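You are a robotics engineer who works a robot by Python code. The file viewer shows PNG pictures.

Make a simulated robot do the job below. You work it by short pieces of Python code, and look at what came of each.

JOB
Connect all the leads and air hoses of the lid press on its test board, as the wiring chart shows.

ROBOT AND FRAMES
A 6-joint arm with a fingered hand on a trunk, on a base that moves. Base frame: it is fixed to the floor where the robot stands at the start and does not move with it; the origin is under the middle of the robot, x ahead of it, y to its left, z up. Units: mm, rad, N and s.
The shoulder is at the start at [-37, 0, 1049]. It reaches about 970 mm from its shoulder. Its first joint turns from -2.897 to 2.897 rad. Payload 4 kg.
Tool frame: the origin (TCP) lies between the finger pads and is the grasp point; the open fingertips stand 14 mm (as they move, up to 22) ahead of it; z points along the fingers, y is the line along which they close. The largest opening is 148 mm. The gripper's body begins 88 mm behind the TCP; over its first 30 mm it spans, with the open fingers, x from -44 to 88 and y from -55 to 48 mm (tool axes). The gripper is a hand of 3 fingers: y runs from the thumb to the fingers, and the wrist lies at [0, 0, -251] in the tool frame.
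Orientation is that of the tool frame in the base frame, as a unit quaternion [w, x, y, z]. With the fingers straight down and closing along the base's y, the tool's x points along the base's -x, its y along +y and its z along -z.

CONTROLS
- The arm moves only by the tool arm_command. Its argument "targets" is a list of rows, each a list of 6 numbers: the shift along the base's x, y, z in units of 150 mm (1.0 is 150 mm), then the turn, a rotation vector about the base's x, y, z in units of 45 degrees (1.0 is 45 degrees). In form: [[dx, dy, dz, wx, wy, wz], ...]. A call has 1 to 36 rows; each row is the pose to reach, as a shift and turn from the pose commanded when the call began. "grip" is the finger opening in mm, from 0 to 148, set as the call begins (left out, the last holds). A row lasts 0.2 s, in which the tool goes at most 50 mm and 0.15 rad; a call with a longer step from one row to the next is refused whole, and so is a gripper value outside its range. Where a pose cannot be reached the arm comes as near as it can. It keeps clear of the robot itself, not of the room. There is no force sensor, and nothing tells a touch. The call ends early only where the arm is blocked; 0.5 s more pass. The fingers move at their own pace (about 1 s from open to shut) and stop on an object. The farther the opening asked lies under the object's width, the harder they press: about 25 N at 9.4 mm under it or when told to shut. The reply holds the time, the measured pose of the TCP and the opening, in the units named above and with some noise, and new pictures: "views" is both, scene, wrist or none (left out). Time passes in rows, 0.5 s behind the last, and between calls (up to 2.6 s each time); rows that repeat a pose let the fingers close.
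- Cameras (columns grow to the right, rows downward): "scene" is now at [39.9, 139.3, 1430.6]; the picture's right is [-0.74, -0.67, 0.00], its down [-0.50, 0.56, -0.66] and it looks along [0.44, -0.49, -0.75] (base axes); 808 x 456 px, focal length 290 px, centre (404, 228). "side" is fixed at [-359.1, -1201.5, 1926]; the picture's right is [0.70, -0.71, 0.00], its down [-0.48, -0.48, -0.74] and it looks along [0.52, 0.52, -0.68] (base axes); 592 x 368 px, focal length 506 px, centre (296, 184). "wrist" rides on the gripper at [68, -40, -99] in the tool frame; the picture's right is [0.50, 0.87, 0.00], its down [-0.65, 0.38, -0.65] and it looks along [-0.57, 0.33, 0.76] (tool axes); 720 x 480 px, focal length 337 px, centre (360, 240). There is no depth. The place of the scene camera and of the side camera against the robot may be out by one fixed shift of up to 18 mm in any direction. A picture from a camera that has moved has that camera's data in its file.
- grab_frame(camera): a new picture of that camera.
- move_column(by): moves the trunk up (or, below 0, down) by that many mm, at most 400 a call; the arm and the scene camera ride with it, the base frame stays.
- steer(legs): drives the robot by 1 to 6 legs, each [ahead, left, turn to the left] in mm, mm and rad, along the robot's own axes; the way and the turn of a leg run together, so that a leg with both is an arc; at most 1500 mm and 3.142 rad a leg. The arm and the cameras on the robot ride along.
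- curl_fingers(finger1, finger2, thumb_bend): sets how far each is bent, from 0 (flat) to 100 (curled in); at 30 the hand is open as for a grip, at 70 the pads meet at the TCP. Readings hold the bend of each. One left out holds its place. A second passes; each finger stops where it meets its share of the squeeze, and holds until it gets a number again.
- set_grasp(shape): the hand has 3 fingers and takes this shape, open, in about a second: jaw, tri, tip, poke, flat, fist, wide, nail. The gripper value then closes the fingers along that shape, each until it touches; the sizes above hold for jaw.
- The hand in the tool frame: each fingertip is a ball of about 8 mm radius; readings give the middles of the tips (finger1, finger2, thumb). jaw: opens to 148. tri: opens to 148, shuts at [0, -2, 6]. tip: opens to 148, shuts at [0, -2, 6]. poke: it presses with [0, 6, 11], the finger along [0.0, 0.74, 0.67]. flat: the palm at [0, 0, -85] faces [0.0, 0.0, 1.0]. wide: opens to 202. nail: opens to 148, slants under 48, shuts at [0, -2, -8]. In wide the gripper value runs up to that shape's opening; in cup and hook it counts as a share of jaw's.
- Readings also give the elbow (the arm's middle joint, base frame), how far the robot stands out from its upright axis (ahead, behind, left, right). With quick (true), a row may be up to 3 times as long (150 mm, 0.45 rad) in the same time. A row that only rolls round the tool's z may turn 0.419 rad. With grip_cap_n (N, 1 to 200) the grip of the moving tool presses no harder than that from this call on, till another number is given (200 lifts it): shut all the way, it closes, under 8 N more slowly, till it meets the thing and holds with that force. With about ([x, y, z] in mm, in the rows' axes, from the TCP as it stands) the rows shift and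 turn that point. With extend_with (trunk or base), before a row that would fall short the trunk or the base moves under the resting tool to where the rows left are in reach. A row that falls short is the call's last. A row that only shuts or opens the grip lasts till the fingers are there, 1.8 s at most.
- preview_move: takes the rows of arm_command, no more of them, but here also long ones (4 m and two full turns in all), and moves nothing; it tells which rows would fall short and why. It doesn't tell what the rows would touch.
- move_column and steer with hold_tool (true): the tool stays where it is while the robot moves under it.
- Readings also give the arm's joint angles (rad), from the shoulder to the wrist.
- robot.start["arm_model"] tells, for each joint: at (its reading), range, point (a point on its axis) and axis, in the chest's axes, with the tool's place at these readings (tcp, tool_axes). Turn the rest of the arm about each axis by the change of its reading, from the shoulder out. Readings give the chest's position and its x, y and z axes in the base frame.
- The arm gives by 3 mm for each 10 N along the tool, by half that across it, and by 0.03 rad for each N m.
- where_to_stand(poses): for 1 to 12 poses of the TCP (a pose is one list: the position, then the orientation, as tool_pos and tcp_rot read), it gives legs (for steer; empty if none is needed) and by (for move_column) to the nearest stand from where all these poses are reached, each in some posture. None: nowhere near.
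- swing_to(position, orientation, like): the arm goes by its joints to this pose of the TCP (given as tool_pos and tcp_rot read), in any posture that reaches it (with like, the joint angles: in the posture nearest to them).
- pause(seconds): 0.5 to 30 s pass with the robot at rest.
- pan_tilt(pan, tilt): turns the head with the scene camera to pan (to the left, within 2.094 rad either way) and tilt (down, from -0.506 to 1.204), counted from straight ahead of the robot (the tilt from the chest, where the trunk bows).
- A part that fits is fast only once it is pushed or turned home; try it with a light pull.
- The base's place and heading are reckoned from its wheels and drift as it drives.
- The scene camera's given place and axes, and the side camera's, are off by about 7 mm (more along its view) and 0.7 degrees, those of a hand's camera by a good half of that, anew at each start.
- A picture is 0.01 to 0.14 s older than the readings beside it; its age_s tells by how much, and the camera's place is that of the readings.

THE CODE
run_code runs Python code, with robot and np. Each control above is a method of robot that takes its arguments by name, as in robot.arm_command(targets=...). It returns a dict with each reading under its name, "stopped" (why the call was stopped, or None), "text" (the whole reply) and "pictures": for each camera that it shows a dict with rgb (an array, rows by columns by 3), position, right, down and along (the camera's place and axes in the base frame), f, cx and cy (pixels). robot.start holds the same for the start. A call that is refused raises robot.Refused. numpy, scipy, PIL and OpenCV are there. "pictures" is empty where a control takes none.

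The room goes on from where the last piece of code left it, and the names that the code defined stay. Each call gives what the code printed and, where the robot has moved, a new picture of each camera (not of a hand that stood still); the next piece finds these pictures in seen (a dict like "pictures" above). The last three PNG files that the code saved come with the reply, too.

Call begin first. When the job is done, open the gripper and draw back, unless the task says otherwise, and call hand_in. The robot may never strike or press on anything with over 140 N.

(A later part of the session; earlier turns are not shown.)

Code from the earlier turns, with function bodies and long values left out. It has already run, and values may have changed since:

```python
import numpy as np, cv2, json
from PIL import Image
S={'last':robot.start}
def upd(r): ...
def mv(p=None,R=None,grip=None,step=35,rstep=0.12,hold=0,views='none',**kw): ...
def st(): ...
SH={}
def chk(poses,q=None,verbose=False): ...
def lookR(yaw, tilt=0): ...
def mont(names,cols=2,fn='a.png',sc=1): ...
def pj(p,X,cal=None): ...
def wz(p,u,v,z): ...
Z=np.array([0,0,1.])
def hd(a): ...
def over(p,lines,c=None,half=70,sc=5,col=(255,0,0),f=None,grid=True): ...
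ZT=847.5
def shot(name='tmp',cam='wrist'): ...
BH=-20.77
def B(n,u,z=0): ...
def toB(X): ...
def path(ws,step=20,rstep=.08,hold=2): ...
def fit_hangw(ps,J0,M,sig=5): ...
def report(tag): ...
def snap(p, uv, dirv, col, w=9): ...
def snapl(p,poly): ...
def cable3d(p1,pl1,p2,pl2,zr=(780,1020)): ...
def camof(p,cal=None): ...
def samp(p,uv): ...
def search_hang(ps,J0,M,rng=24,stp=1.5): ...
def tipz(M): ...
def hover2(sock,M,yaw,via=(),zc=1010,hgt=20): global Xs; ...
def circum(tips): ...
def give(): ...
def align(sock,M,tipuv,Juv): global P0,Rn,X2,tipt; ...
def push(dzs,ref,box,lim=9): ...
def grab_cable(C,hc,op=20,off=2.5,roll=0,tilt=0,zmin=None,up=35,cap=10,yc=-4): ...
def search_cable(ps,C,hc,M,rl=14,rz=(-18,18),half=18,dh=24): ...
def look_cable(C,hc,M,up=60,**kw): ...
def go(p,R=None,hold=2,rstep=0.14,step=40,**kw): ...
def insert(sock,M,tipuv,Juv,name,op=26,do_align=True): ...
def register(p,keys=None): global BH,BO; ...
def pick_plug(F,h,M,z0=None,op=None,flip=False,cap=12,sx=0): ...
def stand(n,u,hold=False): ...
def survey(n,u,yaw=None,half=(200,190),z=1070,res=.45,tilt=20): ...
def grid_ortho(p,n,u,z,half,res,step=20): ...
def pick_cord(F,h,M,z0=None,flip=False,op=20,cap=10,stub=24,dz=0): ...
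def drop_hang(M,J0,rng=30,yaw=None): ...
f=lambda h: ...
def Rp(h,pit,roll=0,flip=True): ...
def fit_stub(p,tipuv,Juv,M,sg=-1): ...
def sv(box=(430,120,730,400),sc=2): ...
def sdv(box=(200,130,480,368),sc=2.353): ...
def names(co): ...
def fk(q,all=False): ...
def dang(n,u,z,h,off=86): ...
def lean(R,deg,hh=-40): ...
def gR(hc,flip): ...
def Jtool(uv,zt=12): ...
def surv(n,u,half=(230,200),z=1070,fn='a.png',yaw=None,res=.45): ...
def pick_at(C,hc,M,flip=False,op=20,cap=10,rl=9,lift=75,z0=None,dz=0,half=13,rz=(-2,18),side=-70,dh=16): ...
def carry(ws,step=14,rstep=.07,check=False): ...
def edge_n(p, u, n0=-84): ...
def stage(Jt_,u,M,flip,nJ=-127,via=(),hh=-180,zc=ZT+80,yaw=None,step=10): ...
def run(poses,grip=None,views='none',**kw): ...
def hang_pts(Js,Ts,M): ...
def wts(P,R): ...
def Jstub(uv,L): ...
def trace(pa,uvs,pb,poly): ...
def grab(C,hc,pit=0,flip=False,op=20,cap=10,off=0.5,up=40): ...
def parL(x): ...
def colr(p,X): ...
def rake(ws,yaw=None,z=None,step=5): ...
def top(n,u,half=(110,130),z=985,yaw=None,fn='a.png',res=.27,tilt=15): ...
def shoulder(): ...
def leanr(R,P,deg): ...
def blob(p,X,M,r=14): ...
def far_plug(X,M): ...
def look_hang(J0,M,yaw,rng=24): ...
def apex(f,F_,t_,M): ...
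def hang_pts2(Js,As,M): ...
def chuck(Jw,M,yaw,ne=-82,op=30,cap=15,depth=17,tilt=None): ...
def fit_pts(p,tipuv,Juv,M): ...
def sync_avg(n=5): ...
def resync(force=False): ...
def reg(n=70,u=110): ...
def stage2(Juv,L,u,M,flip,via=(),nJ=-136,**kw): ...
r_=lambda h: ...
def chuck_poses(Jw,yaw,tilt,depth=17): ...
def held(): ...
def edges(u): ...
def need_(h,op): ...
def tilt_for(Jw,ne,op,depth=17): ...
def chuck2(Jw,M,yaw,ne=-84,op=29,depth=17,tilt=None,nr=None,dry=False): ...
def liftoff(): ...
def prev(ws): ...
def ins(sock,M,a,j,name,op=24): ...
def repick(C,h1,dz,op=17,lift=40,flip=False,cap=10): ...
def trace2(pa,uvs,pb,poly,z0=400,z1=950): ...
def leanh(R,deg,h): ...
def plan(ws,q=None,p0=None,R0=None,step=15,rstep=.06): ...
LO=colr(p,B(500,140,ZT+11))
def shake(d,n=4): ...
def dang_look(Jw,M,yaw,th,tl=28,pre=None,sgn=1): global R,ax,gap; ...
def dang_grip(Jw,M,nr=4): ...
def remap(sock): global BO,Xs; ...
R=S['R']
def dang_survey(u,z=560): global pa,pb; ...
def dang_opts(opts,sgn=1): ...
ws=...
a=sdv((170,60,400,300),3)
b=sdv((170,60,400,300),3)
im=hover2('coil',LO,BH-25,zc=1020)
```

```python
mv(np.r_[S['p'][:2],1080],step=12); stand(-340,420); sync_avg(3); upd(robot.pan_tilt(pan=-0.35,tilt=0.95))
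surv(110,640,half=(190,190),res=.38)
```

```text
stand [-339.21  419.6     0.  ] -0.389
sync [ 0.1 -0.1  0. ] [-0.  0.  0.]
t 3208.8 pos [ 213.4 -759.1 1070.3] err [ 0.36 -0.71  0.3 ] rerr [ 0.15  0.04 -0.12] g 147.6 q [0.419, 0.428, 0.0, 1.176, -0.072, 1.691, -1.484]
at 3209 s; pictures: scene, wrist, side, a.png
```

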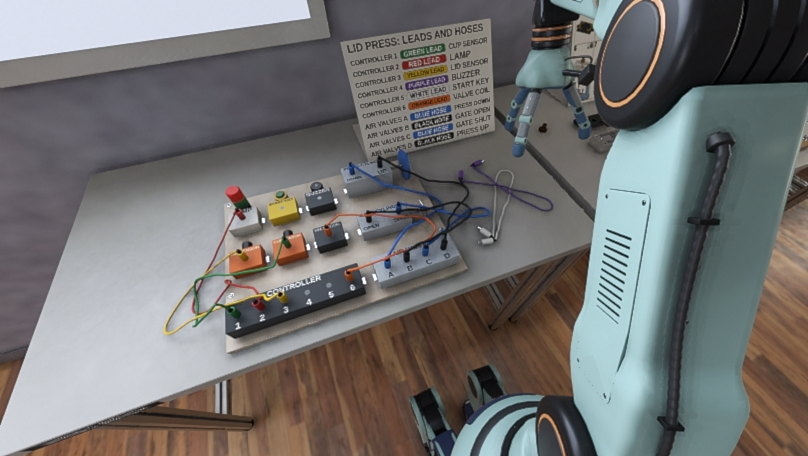

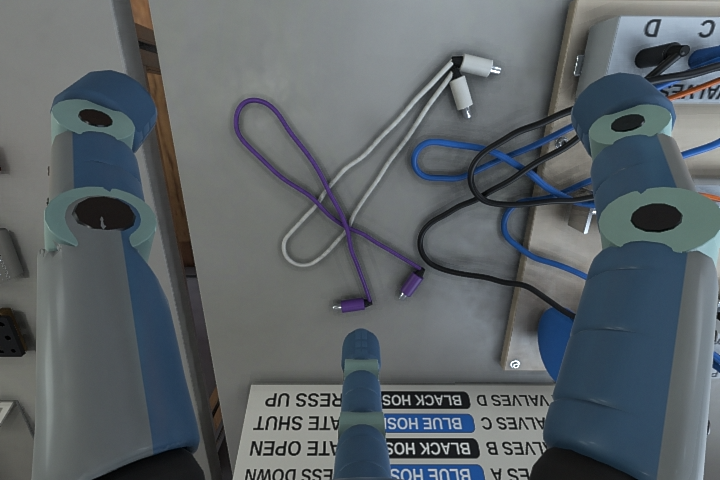

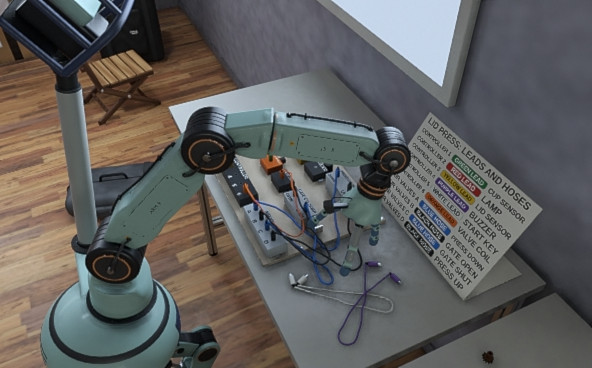

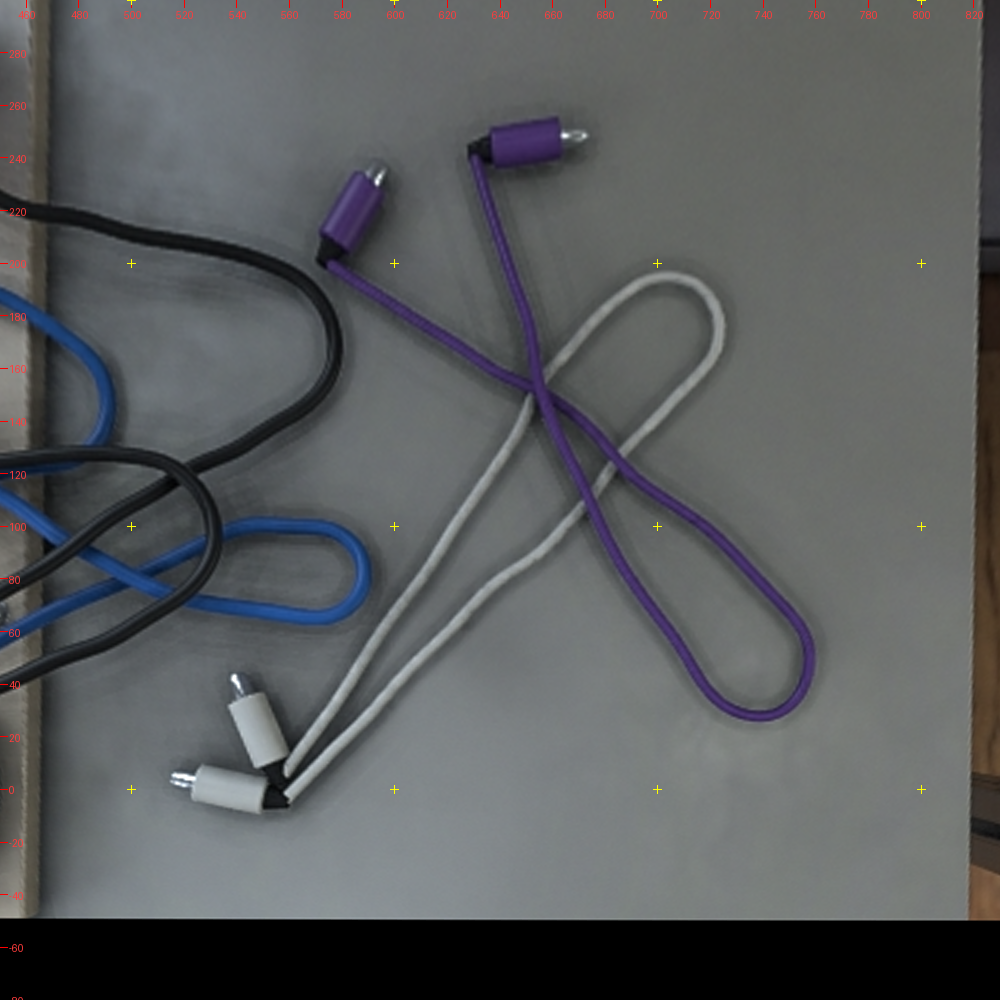

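```python
print(toB(wz(SH['pr0'],250,384,ZT)),toB(wz(SH['pr0'],540,386,ZT)))
go(B(60,600,1050),lookR(BH,0)); stand(-265,450); sync_avg(3)
p=top(200,640,half=(90,100),res=.25,z=985,tilt=10); st()
```

```text
[365.4  782.52 847.5 ] [370.79 408.57 847.5 ]
stand [-261.73  444.33    0.  ] -0.385
sync [0.03 0.1  0.2 ] [0. 0. 0.]
t 3214.4 pos [ 309.5 -797.3  985.2] err [-1.35 -0.74  0.2 ] rerr [-0.04  0.28  0.05] g 147.6 q [0.367, 0.407, 0.0, 1.426, -0.003, 1.306, -1.428]
at 3214 s; pictures: scene, wrist, side, a.png
```

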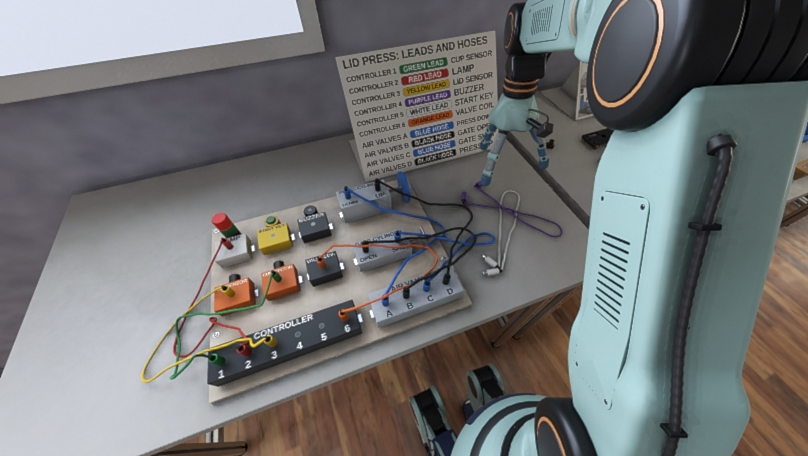

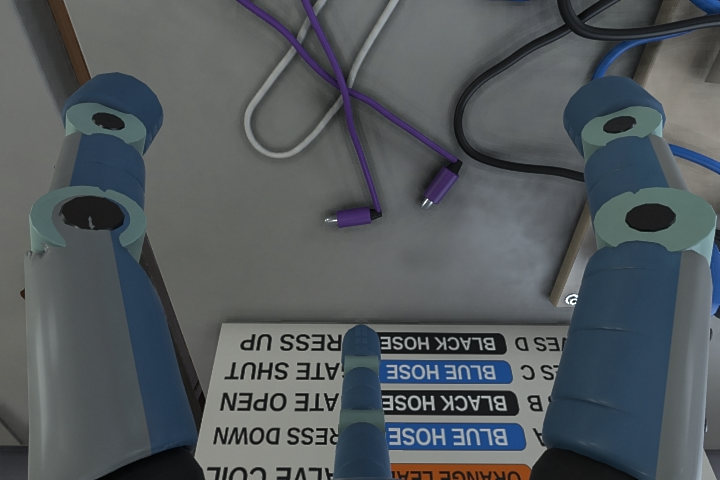

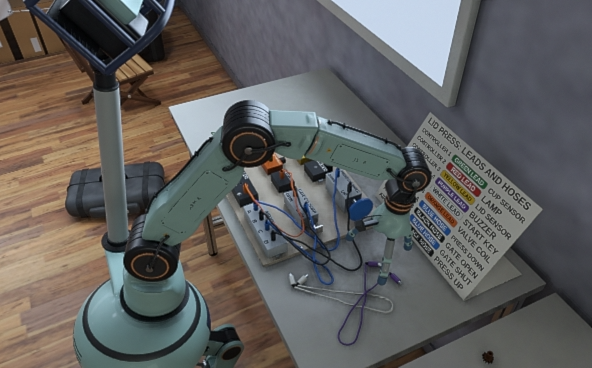

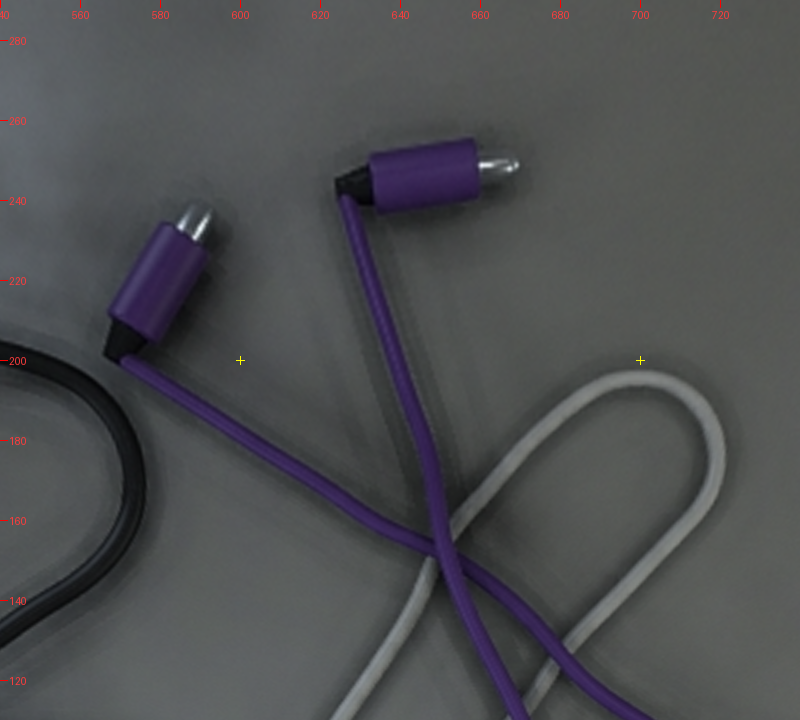

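```python
LP=colr(p,B(246,645,ZT+12))
C=wz(p,*pj(p,B(205,637,ZT+5)),ZT+10); print(toB(C))
h1=pick_at(C,BH+9,LP,flip=False,op=18,dz=0,rz=(-6,8),rl=5,lift=85,half=8,dh=0,side=-70,cap=12,z0=ZT+1.5)
```

```text
[147.22 103.22]
[203.3 637.1 857.5]
cable [203.3 637.1 856.5] head-BH 9 slope 0 score 52
[[7.3, 5.3, 7.7], [-4.6, 4.0, 6.1], [-0.2, -8.9, 7.3]]
tip radii [7.52 5.03 8.92]
at 3233 s; pictures: scene, wrist, side, b.png
```

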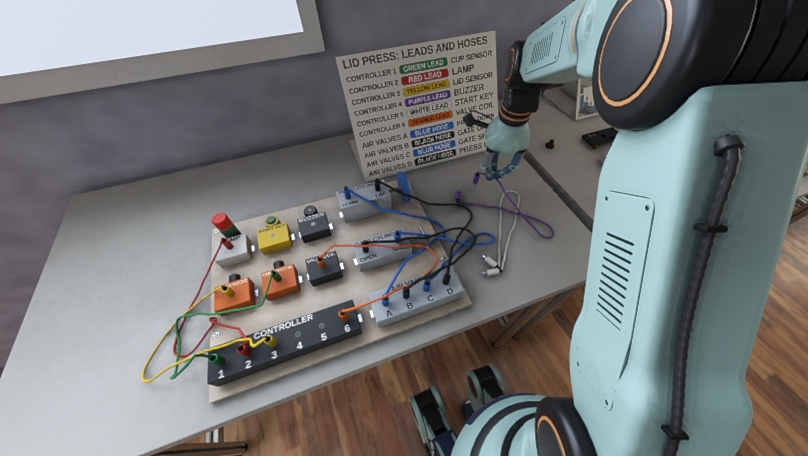

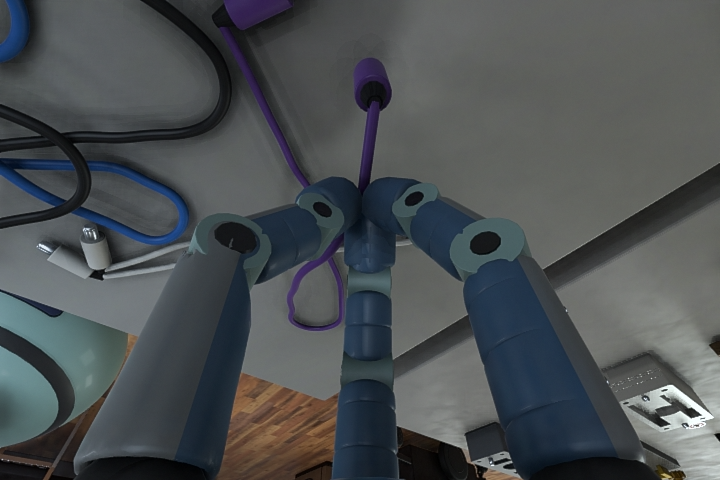

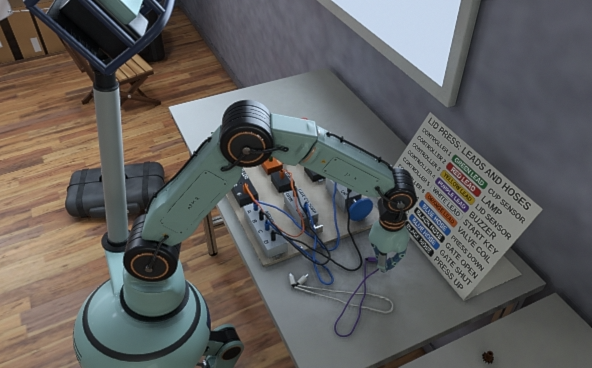

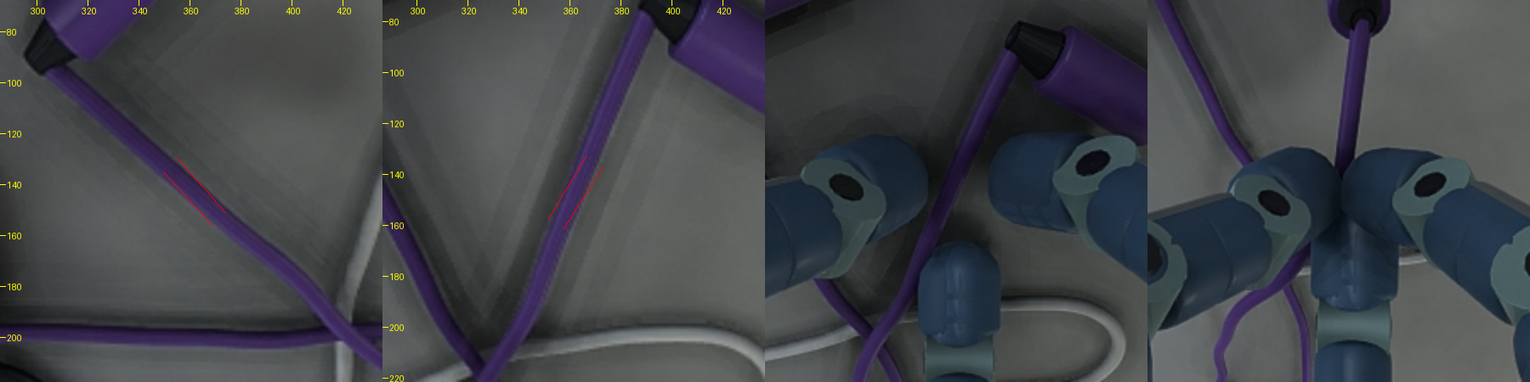

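```python
carry([(B(170,670,ZT+200),gR(BH-20,False)),(B(130,680,ZT+350),gR(BH-80,False)),(B(110,670,ZT+440),gR(BH-150,False))],step=12)
r=upd(robot.move_column(by=110)); sync_avg(3); mv(B(110,670,1395),gR(BH-190,False),step=8,hold=6); st()
Image.fromarray(sdv((240,100,480,368),3)).save('a.png')
for ln in (15,25,35):
    P_=B(290,700,1385); print(ln,chk(plan([(P_,leanr(gR(BH-190,False),P_,ln))]))); 
```

```text
Traceback (most recent call last):
  File "code303", line 1, in <module>
    carry([(B(170,670,ZT+200),gR(BH-20,False)),(B(130,680,ZT+350),gR(BH-80,False)),(B(110,670,ZT+440),gR(BH-150,False))],step=12)
    ~~~~~^^^^^^^^^^^^^^^^^^^^^^^^^^^^^^^^^^^^^^^^^^^^^^^^^^^^^^^^^^^^^^^^^^^^^^^^^^^^^^^^^^^^^^^^^^^^^^^^^^^^^^^^^^^^^^^^^^^^^^^^
  File "code123", line 2, in carry
    run(path(ws,step=step,rstep=rstep,hold=3)); ok=held(); resync()
        ~~~~^^^^^^^^^^^^^^^^^^^^^^^^^^^^^^^^^
  File "code35", line 21, in path
    if c[0]<0.02 or c[1]>0.45: raise Exception('bad path %s'%(c,))
                               ^^^^^^^^^^^^^^^^^^^^^^^^^^^^^^^^^^^
Exception: bad path (np.float64(-0.6142966635900478), np.float64(0.06822340854523468), array([0.6 , 0.17, 0.  , 0.92, 0.11, 1.9 , 3.62]))
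at 3233 s; pictures: none, as the robot has not moved
```

```python
carry([(B(170,670,ZT+200),gR(BH+20,False)),(B(130,680,ZT+350),gR(BH+70,False)),(B(110,670,ZT+440),gR(BH+130,False))],step=12)
r=upd(robot.move_column(by=110)); sync_avg(3); mv(B(110,670,1395),gR(BH+165,False),step=8,hold=6); st()
Image.fromarray(sdv((240,100,480,368),3)).save('a.png')
for ln in (15,25,35):
    P_=B(290,700,1385); print(ln,chk(plan([(P_,leanr(gR(BH+165,False),P_,ln))]))); 
```

```text
tip radii [7.63 5.73 8.92]
sync [ -1.55   0.81 109.77] [-0.19  0.13 -0.04]
t 3250.9 pos [ 230.5 -798.5 1396.8] err [ 0.42 -1.25  1.8 ] rerr [ 0.36  0.   -0.41] g 0.0 q [0.569, 0.168, 0.0, 1.063, 0.051, 1.847, -1.871]
15 (np.float64(0.1533450603983315), np.float64(0.17355556655226967), array([ 0.44,  0.66,  0.  ,  0.29,  0.04,  1.85, -1.74]))
25 (np.float64(0.20188632656426986), np.float64(0.04175632656426975), array([ 0.44,  0.35,  0.  ,  0.89,  0.05,  1.39, -1.76]))
35 (np.float64(0.21989922871746526), np.float64(0.06618586289277029), array([ 0.45,  0.2 ,  0.  ,  1.19,  0.05,  1.07, -1.77]))
at 3252 s; pictures: scene, wrist, side, a.png
```

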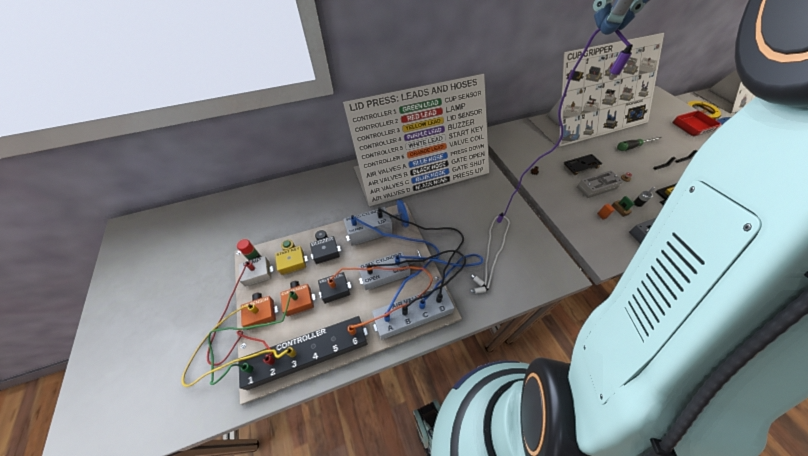

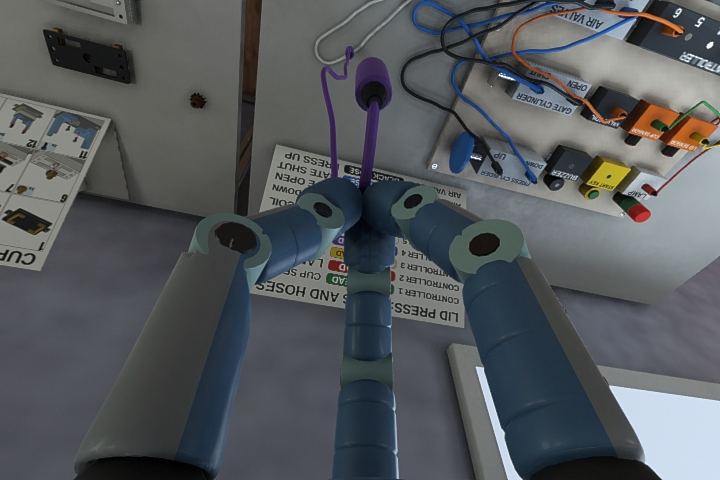

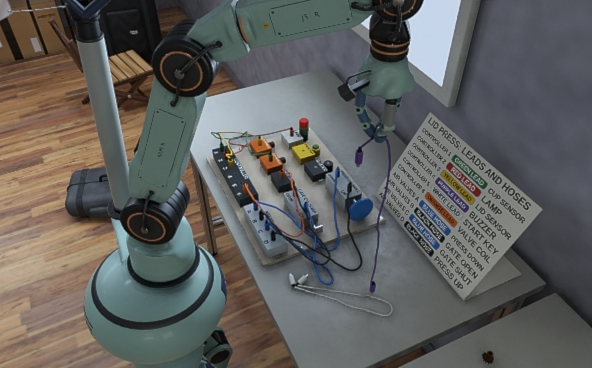

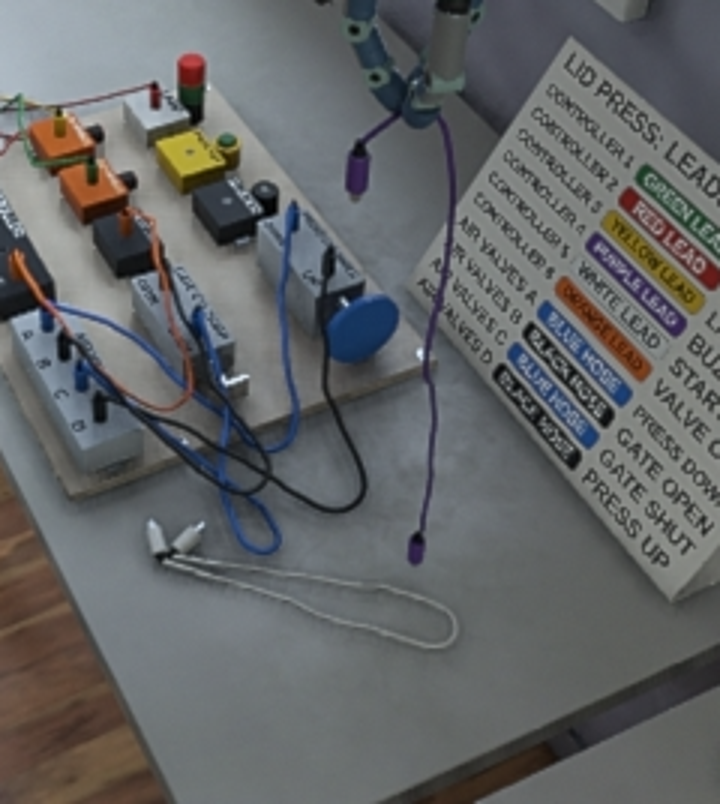

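```python
R0=gR(BH+165,False); P_=B(280,690,1385)
run(path([(P_,leanr(R0,P_,25))],step=6,rstep=.04,hold=10)); upd(robot.pause(seconds=3)); X=far_plug(P_-Z*490,LP)
run(path([(B(275,690,1335),leanr(R0,P_,22)),(B(200,695,ZT+440),leanr(R0,P_,12)),(B(90,697,ZT+395),R0),(B(20,695,ZT+330),R0)],step=8,hold=3)); a=sdv((240,130,480,368),3)
r=upd(robot.move_column(by=-110,hold_tool=True)); stand(-400,430,hold=True); sync_avg(3); print(toB(S['p']))
Jt_=Jstub((375,101),41); print(Jt_); R=gR(BH+168,False); G=B(-124,690,0)-R@np.r_[Jt_[:2],0]
carry([(B(-55,692,ZT+240),R),(np.r_[G[:2],ZT+140],R),(np.r_[G[:2],ZT+22],R)],step=8); mont([a,sdv((240,130,480,368),3)])
```

```text
plug [264.96 658.7  950.91] [[3.5, 7.0], [5.9, -6.8]]
stand [-404.93  429.46    0.  ] -0.391
sync [-0.2  0.1  0.1] [ 0.  0. -0.]
[  22.27  697.09 1176.5 ]
[ 35.62 -15.77  27.5 ]
tip radii [5.02 5.73 8.1 ]
at 3299 s; pictures: scene, wrist, side, a.png
```

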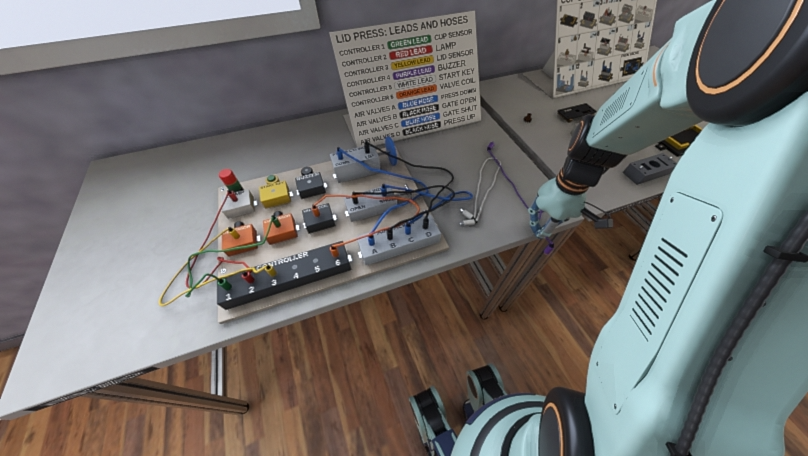

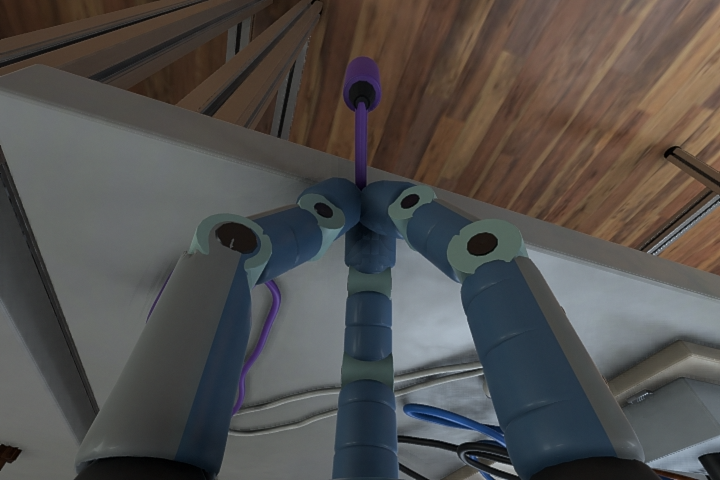

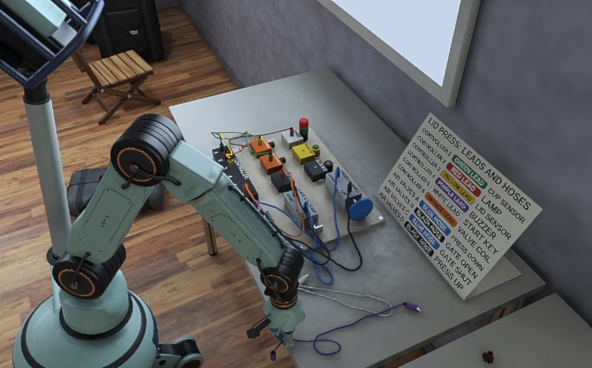

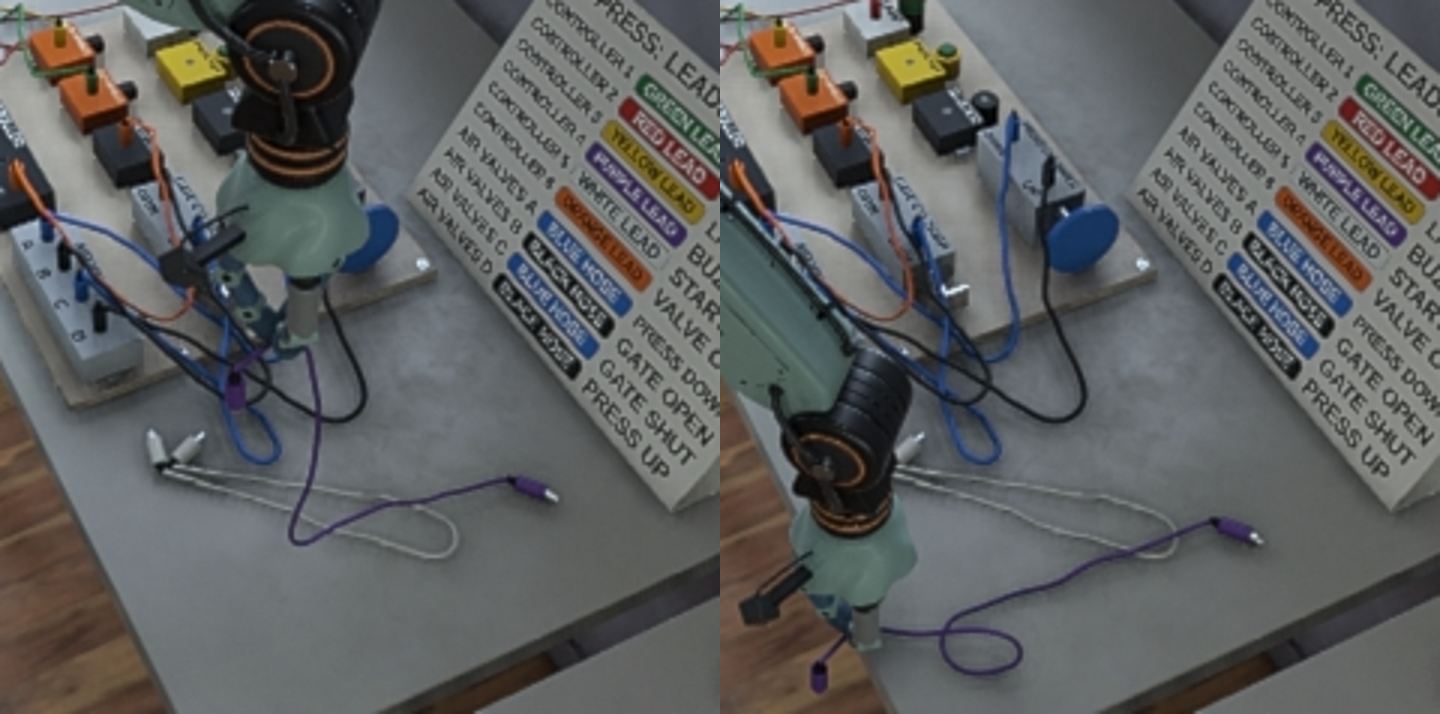

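```python
mv(S['p']-hd(BH)*2-Z*2,step=2,hold=2); mv(grip=12,hold=4); mv(grip=20,hold=4); im0=shot()['rgb']; mv(grip=50,hold=4); mv(S['p']+Z*50,step=10,hold=1)
Jw,ims=look_hang(B(-108,690,820),LP,BH+60,rng=30); mont(ims); mont(['oh1','oh2'],2,'c.png'); Image.fromarray(im0).save('b.png')
```

```text
J [  15.46 -766.84  848.36] B [-100.99  719.68  848.36] lean [0.07 4.86] score [np.float32(10.3), np.float32(6.9)]
at 3315 s; pictures: scene, wrist, side, a.png, c.png, b.png
```

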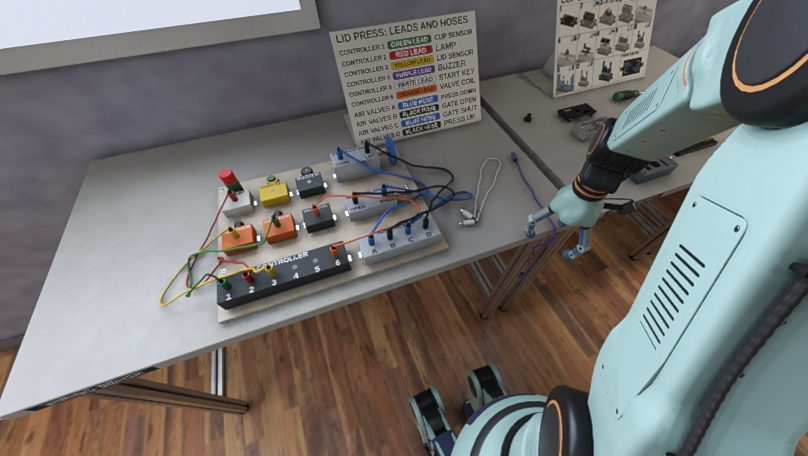

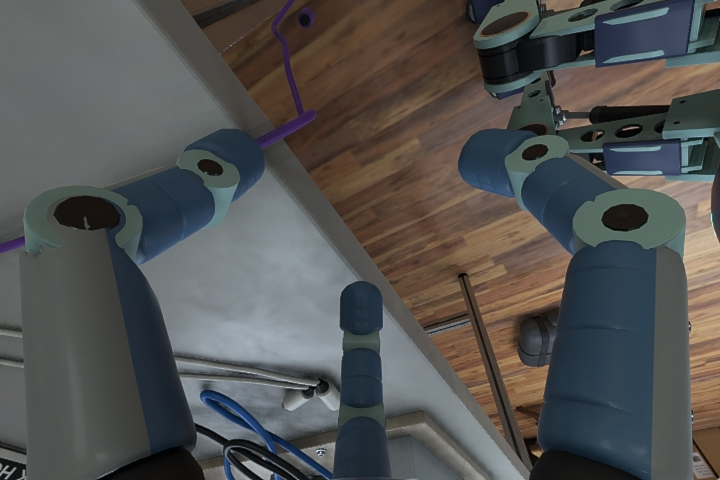

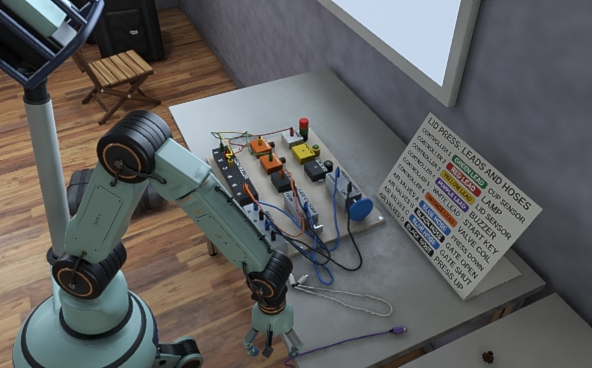

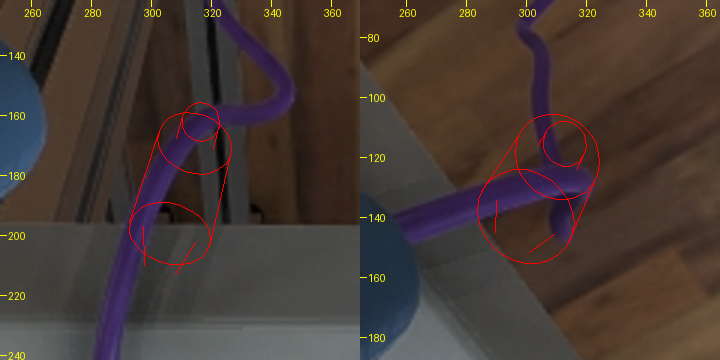

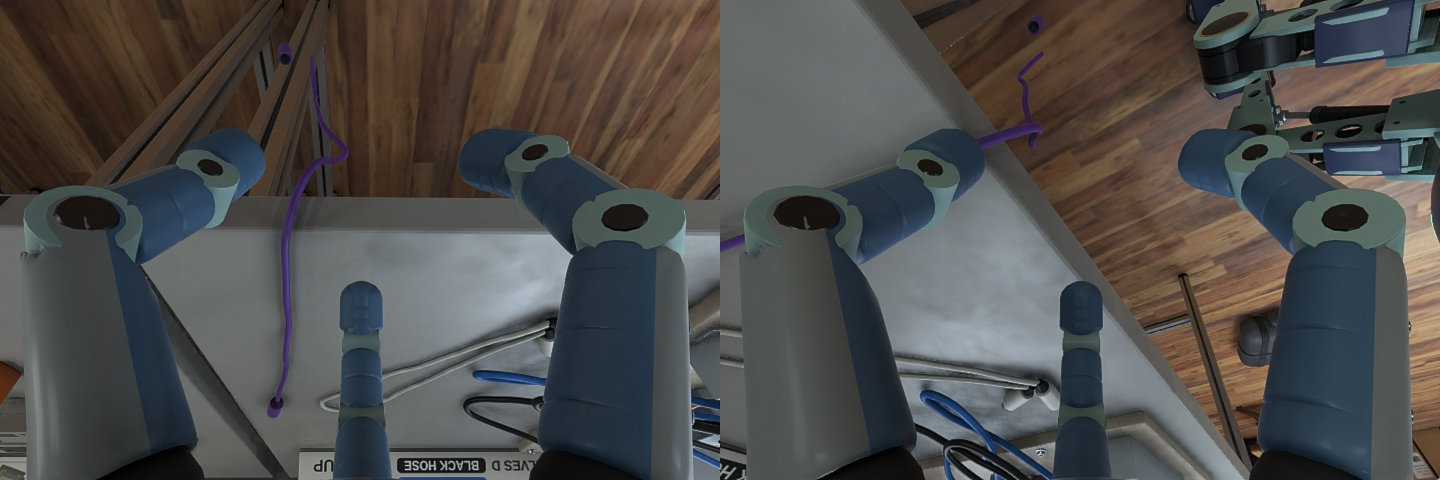

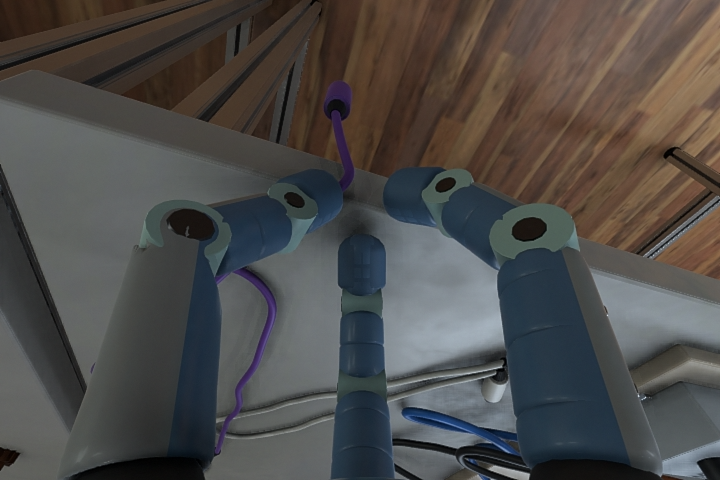

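```python
p1=SH['oh1']; Jf=wz(p1,277,399,ZT+8); Cc=wz(p1,284,360,ZT+8); d=(Cc-Jf)/np.linalg.norm(Cc-Jf); C=Jf+d*50; hc=np.degrees(np.arctan2(-d[1],-d[0])); print(toB(Jf),toB(C),hc-BH)
mv(S['p']+Z*45,step=45)
h1=pick_at(C,hc,LP,flip=True,op=20,dz=-1,rz=(-6,14),rl=12,lift=45,half=12,dh=8,side=-55,cap=12,z0=ZT+1.5)
```

```text
[136.05 772.94 855.5 ] [ 87.44 761.26 855.5 ] -13.515854888514106
cable [ 88.37 757.37 851.5 ] head-BH -14 slope 0 score 58
[[5.1, 3.1, 7.5], [-3.4, 4.4, 7.4], [-0.7, -4.1, 7.5]]
tip radii [5.59 6.5  5.35]
at 3335 s; pictures: scene, wrist, side, b.png
```

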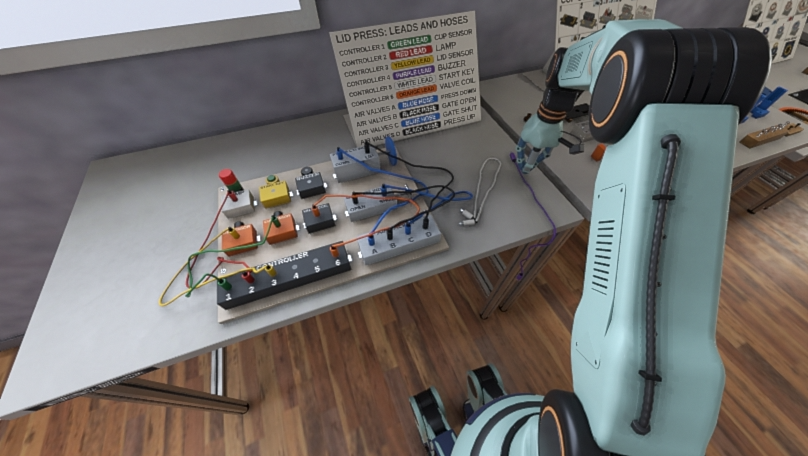

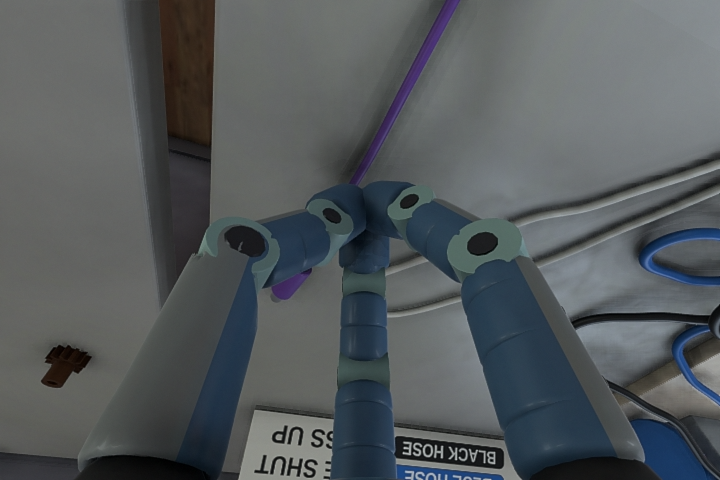

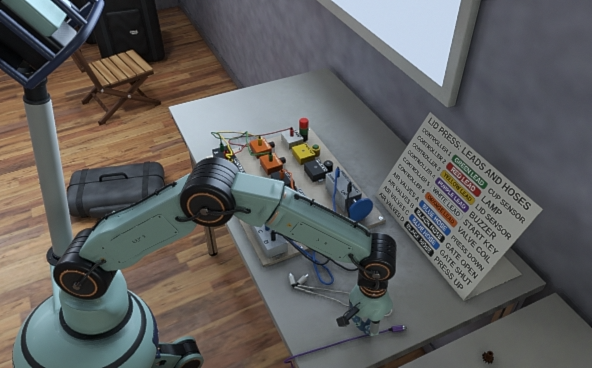

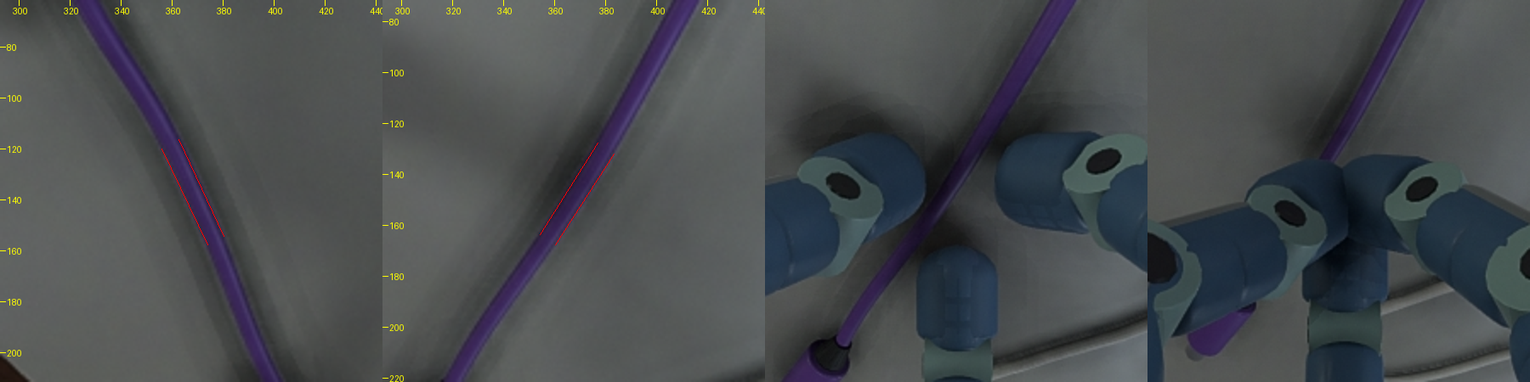

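```python
pts=trace2(SH['k1'],[(400,100),(425,52),(447,12)],SH['oh1'],[(286,240),(285,270),(287,310),(286,345),(282,380),(277,399)],z0=845,z1=900)
C=pts[1].copy(); print(toB(C))
h1=pick_at(C,BH-12,LP,flip=True,op=20,dz=-1,rz=(-8,10),rl=8,lift=35,half=12,dh=8,side=-55,cap=12,z0=ZT+1)
```

```text
(400, 100) [ 48.8  751.46 863.5 ] 0.0
(425, 52) [ 32.28 748.09 859.5 ] 0.1
(447, 12) [ 19.63 745.54 858.  ] 0.0
[ 32.28 748.09 859.5 ]
cable [ 32.7  746.13 852.5 ] head-BH -12 slope -10 score 58
[[5.9, 4.4, 7.4], [-7.3, 4.3, 8.1], [0.4, -6.1, 7.2]]
tip radii [6.11 8.47 6.11]
at 3348 s; pictures: scene, wrist, side, b.png
```

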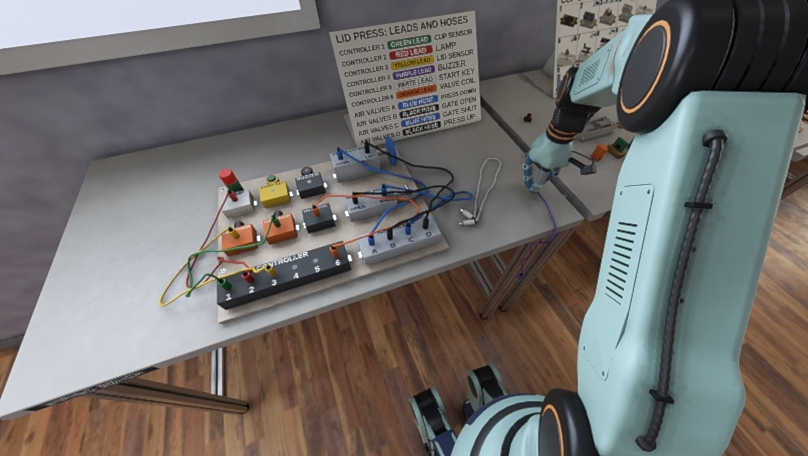

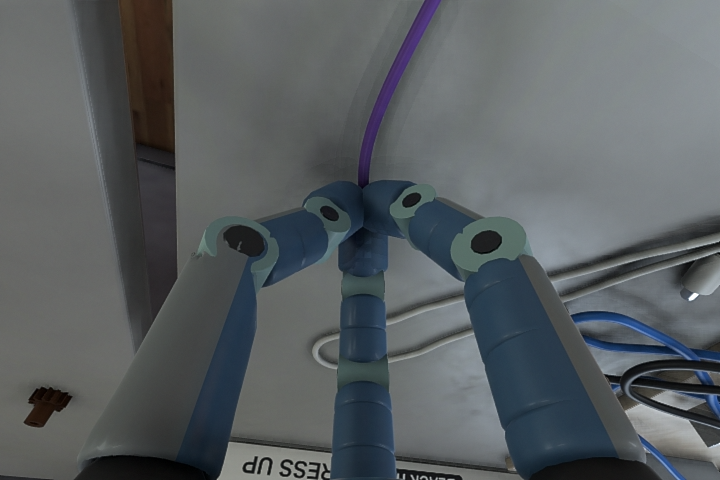

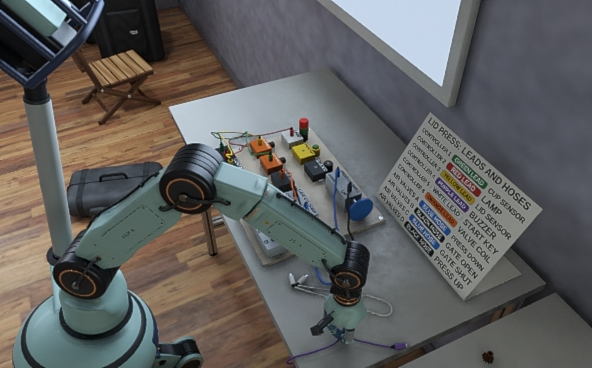

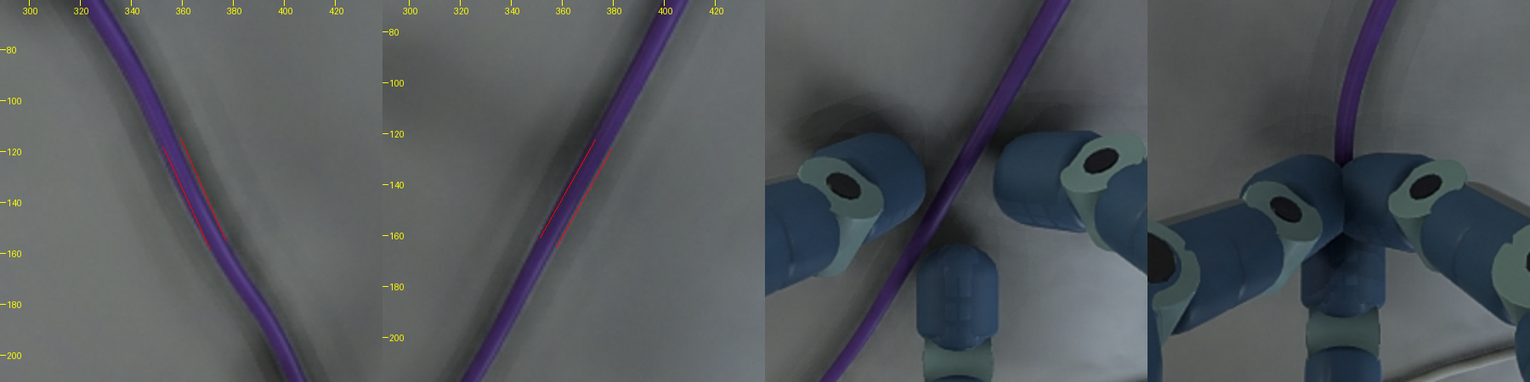

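```python
carry([(B(50,705,ZT+40),gR(BH+5,True)),(B(110,680,ZT+40),gR(BH+15,True))],step=6)
stand(-300,450,hold=True); sync_avg(3)
carry([(B(215,672,ZT+35),gR(BH+20,True))],step=5); upd(robot.pause(seconds=3))
a=shot('sc','scene'); b=shot('sd','side'); Xq=B(-100,715,810)
mont([over(a,[],c=tuple(pj(a,Xq)),half=50,sc=6),over(b,[],c=tuple(pj(b,Xq)-[0,25]),half=50,sc=6)])
```

```text
tip radii [5.87 8.41 6.11]
stand [-298.7   448.34    0.  ] -0.388
sync [ 0.5 -0.2 -0.2] [-0.  0. -0.]
tip radii [5.19 8.41 6.11]
at 3367 s; pictures: scene, wrist, side, a.png
```

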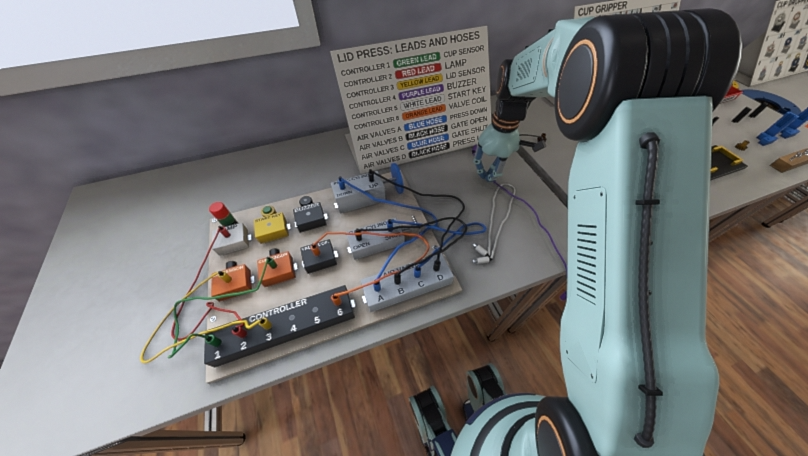

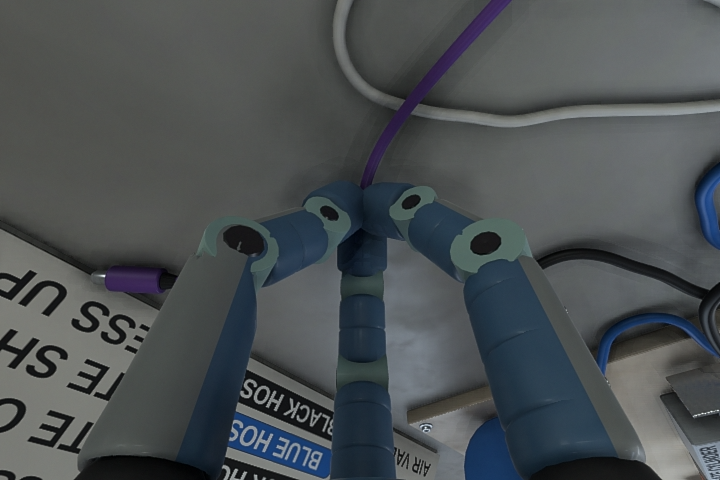

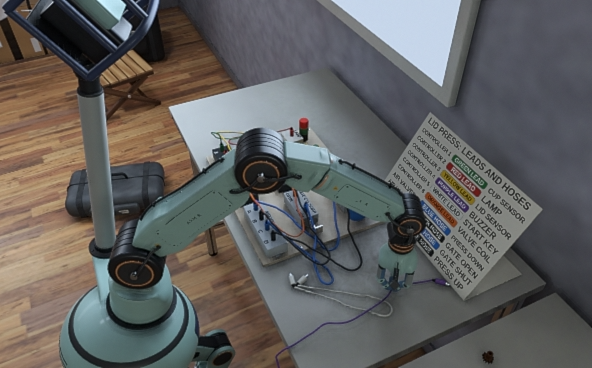

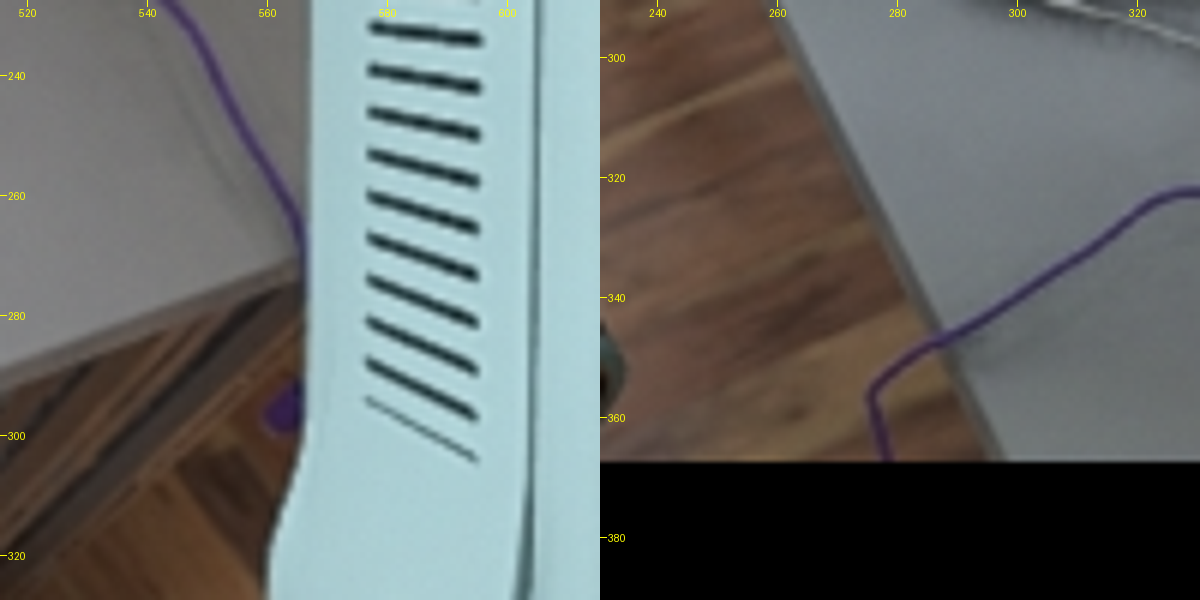

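```python
mv(np.r_[S['p'][:2],ZT+22],step=3,hold=3); mv(grip=12,hold=4); mv(grip=36,hold=5); a=sdv((240,230,480,368),3); mv(S['p']+Z*60,step=8,hold=3); upd(robot.pause(seconds=1.5)); b=sdv((240,230,480,368),3); mont([a,b])
```

```text
at 3378 s; pictures: scene, wrist, side, a.png
```

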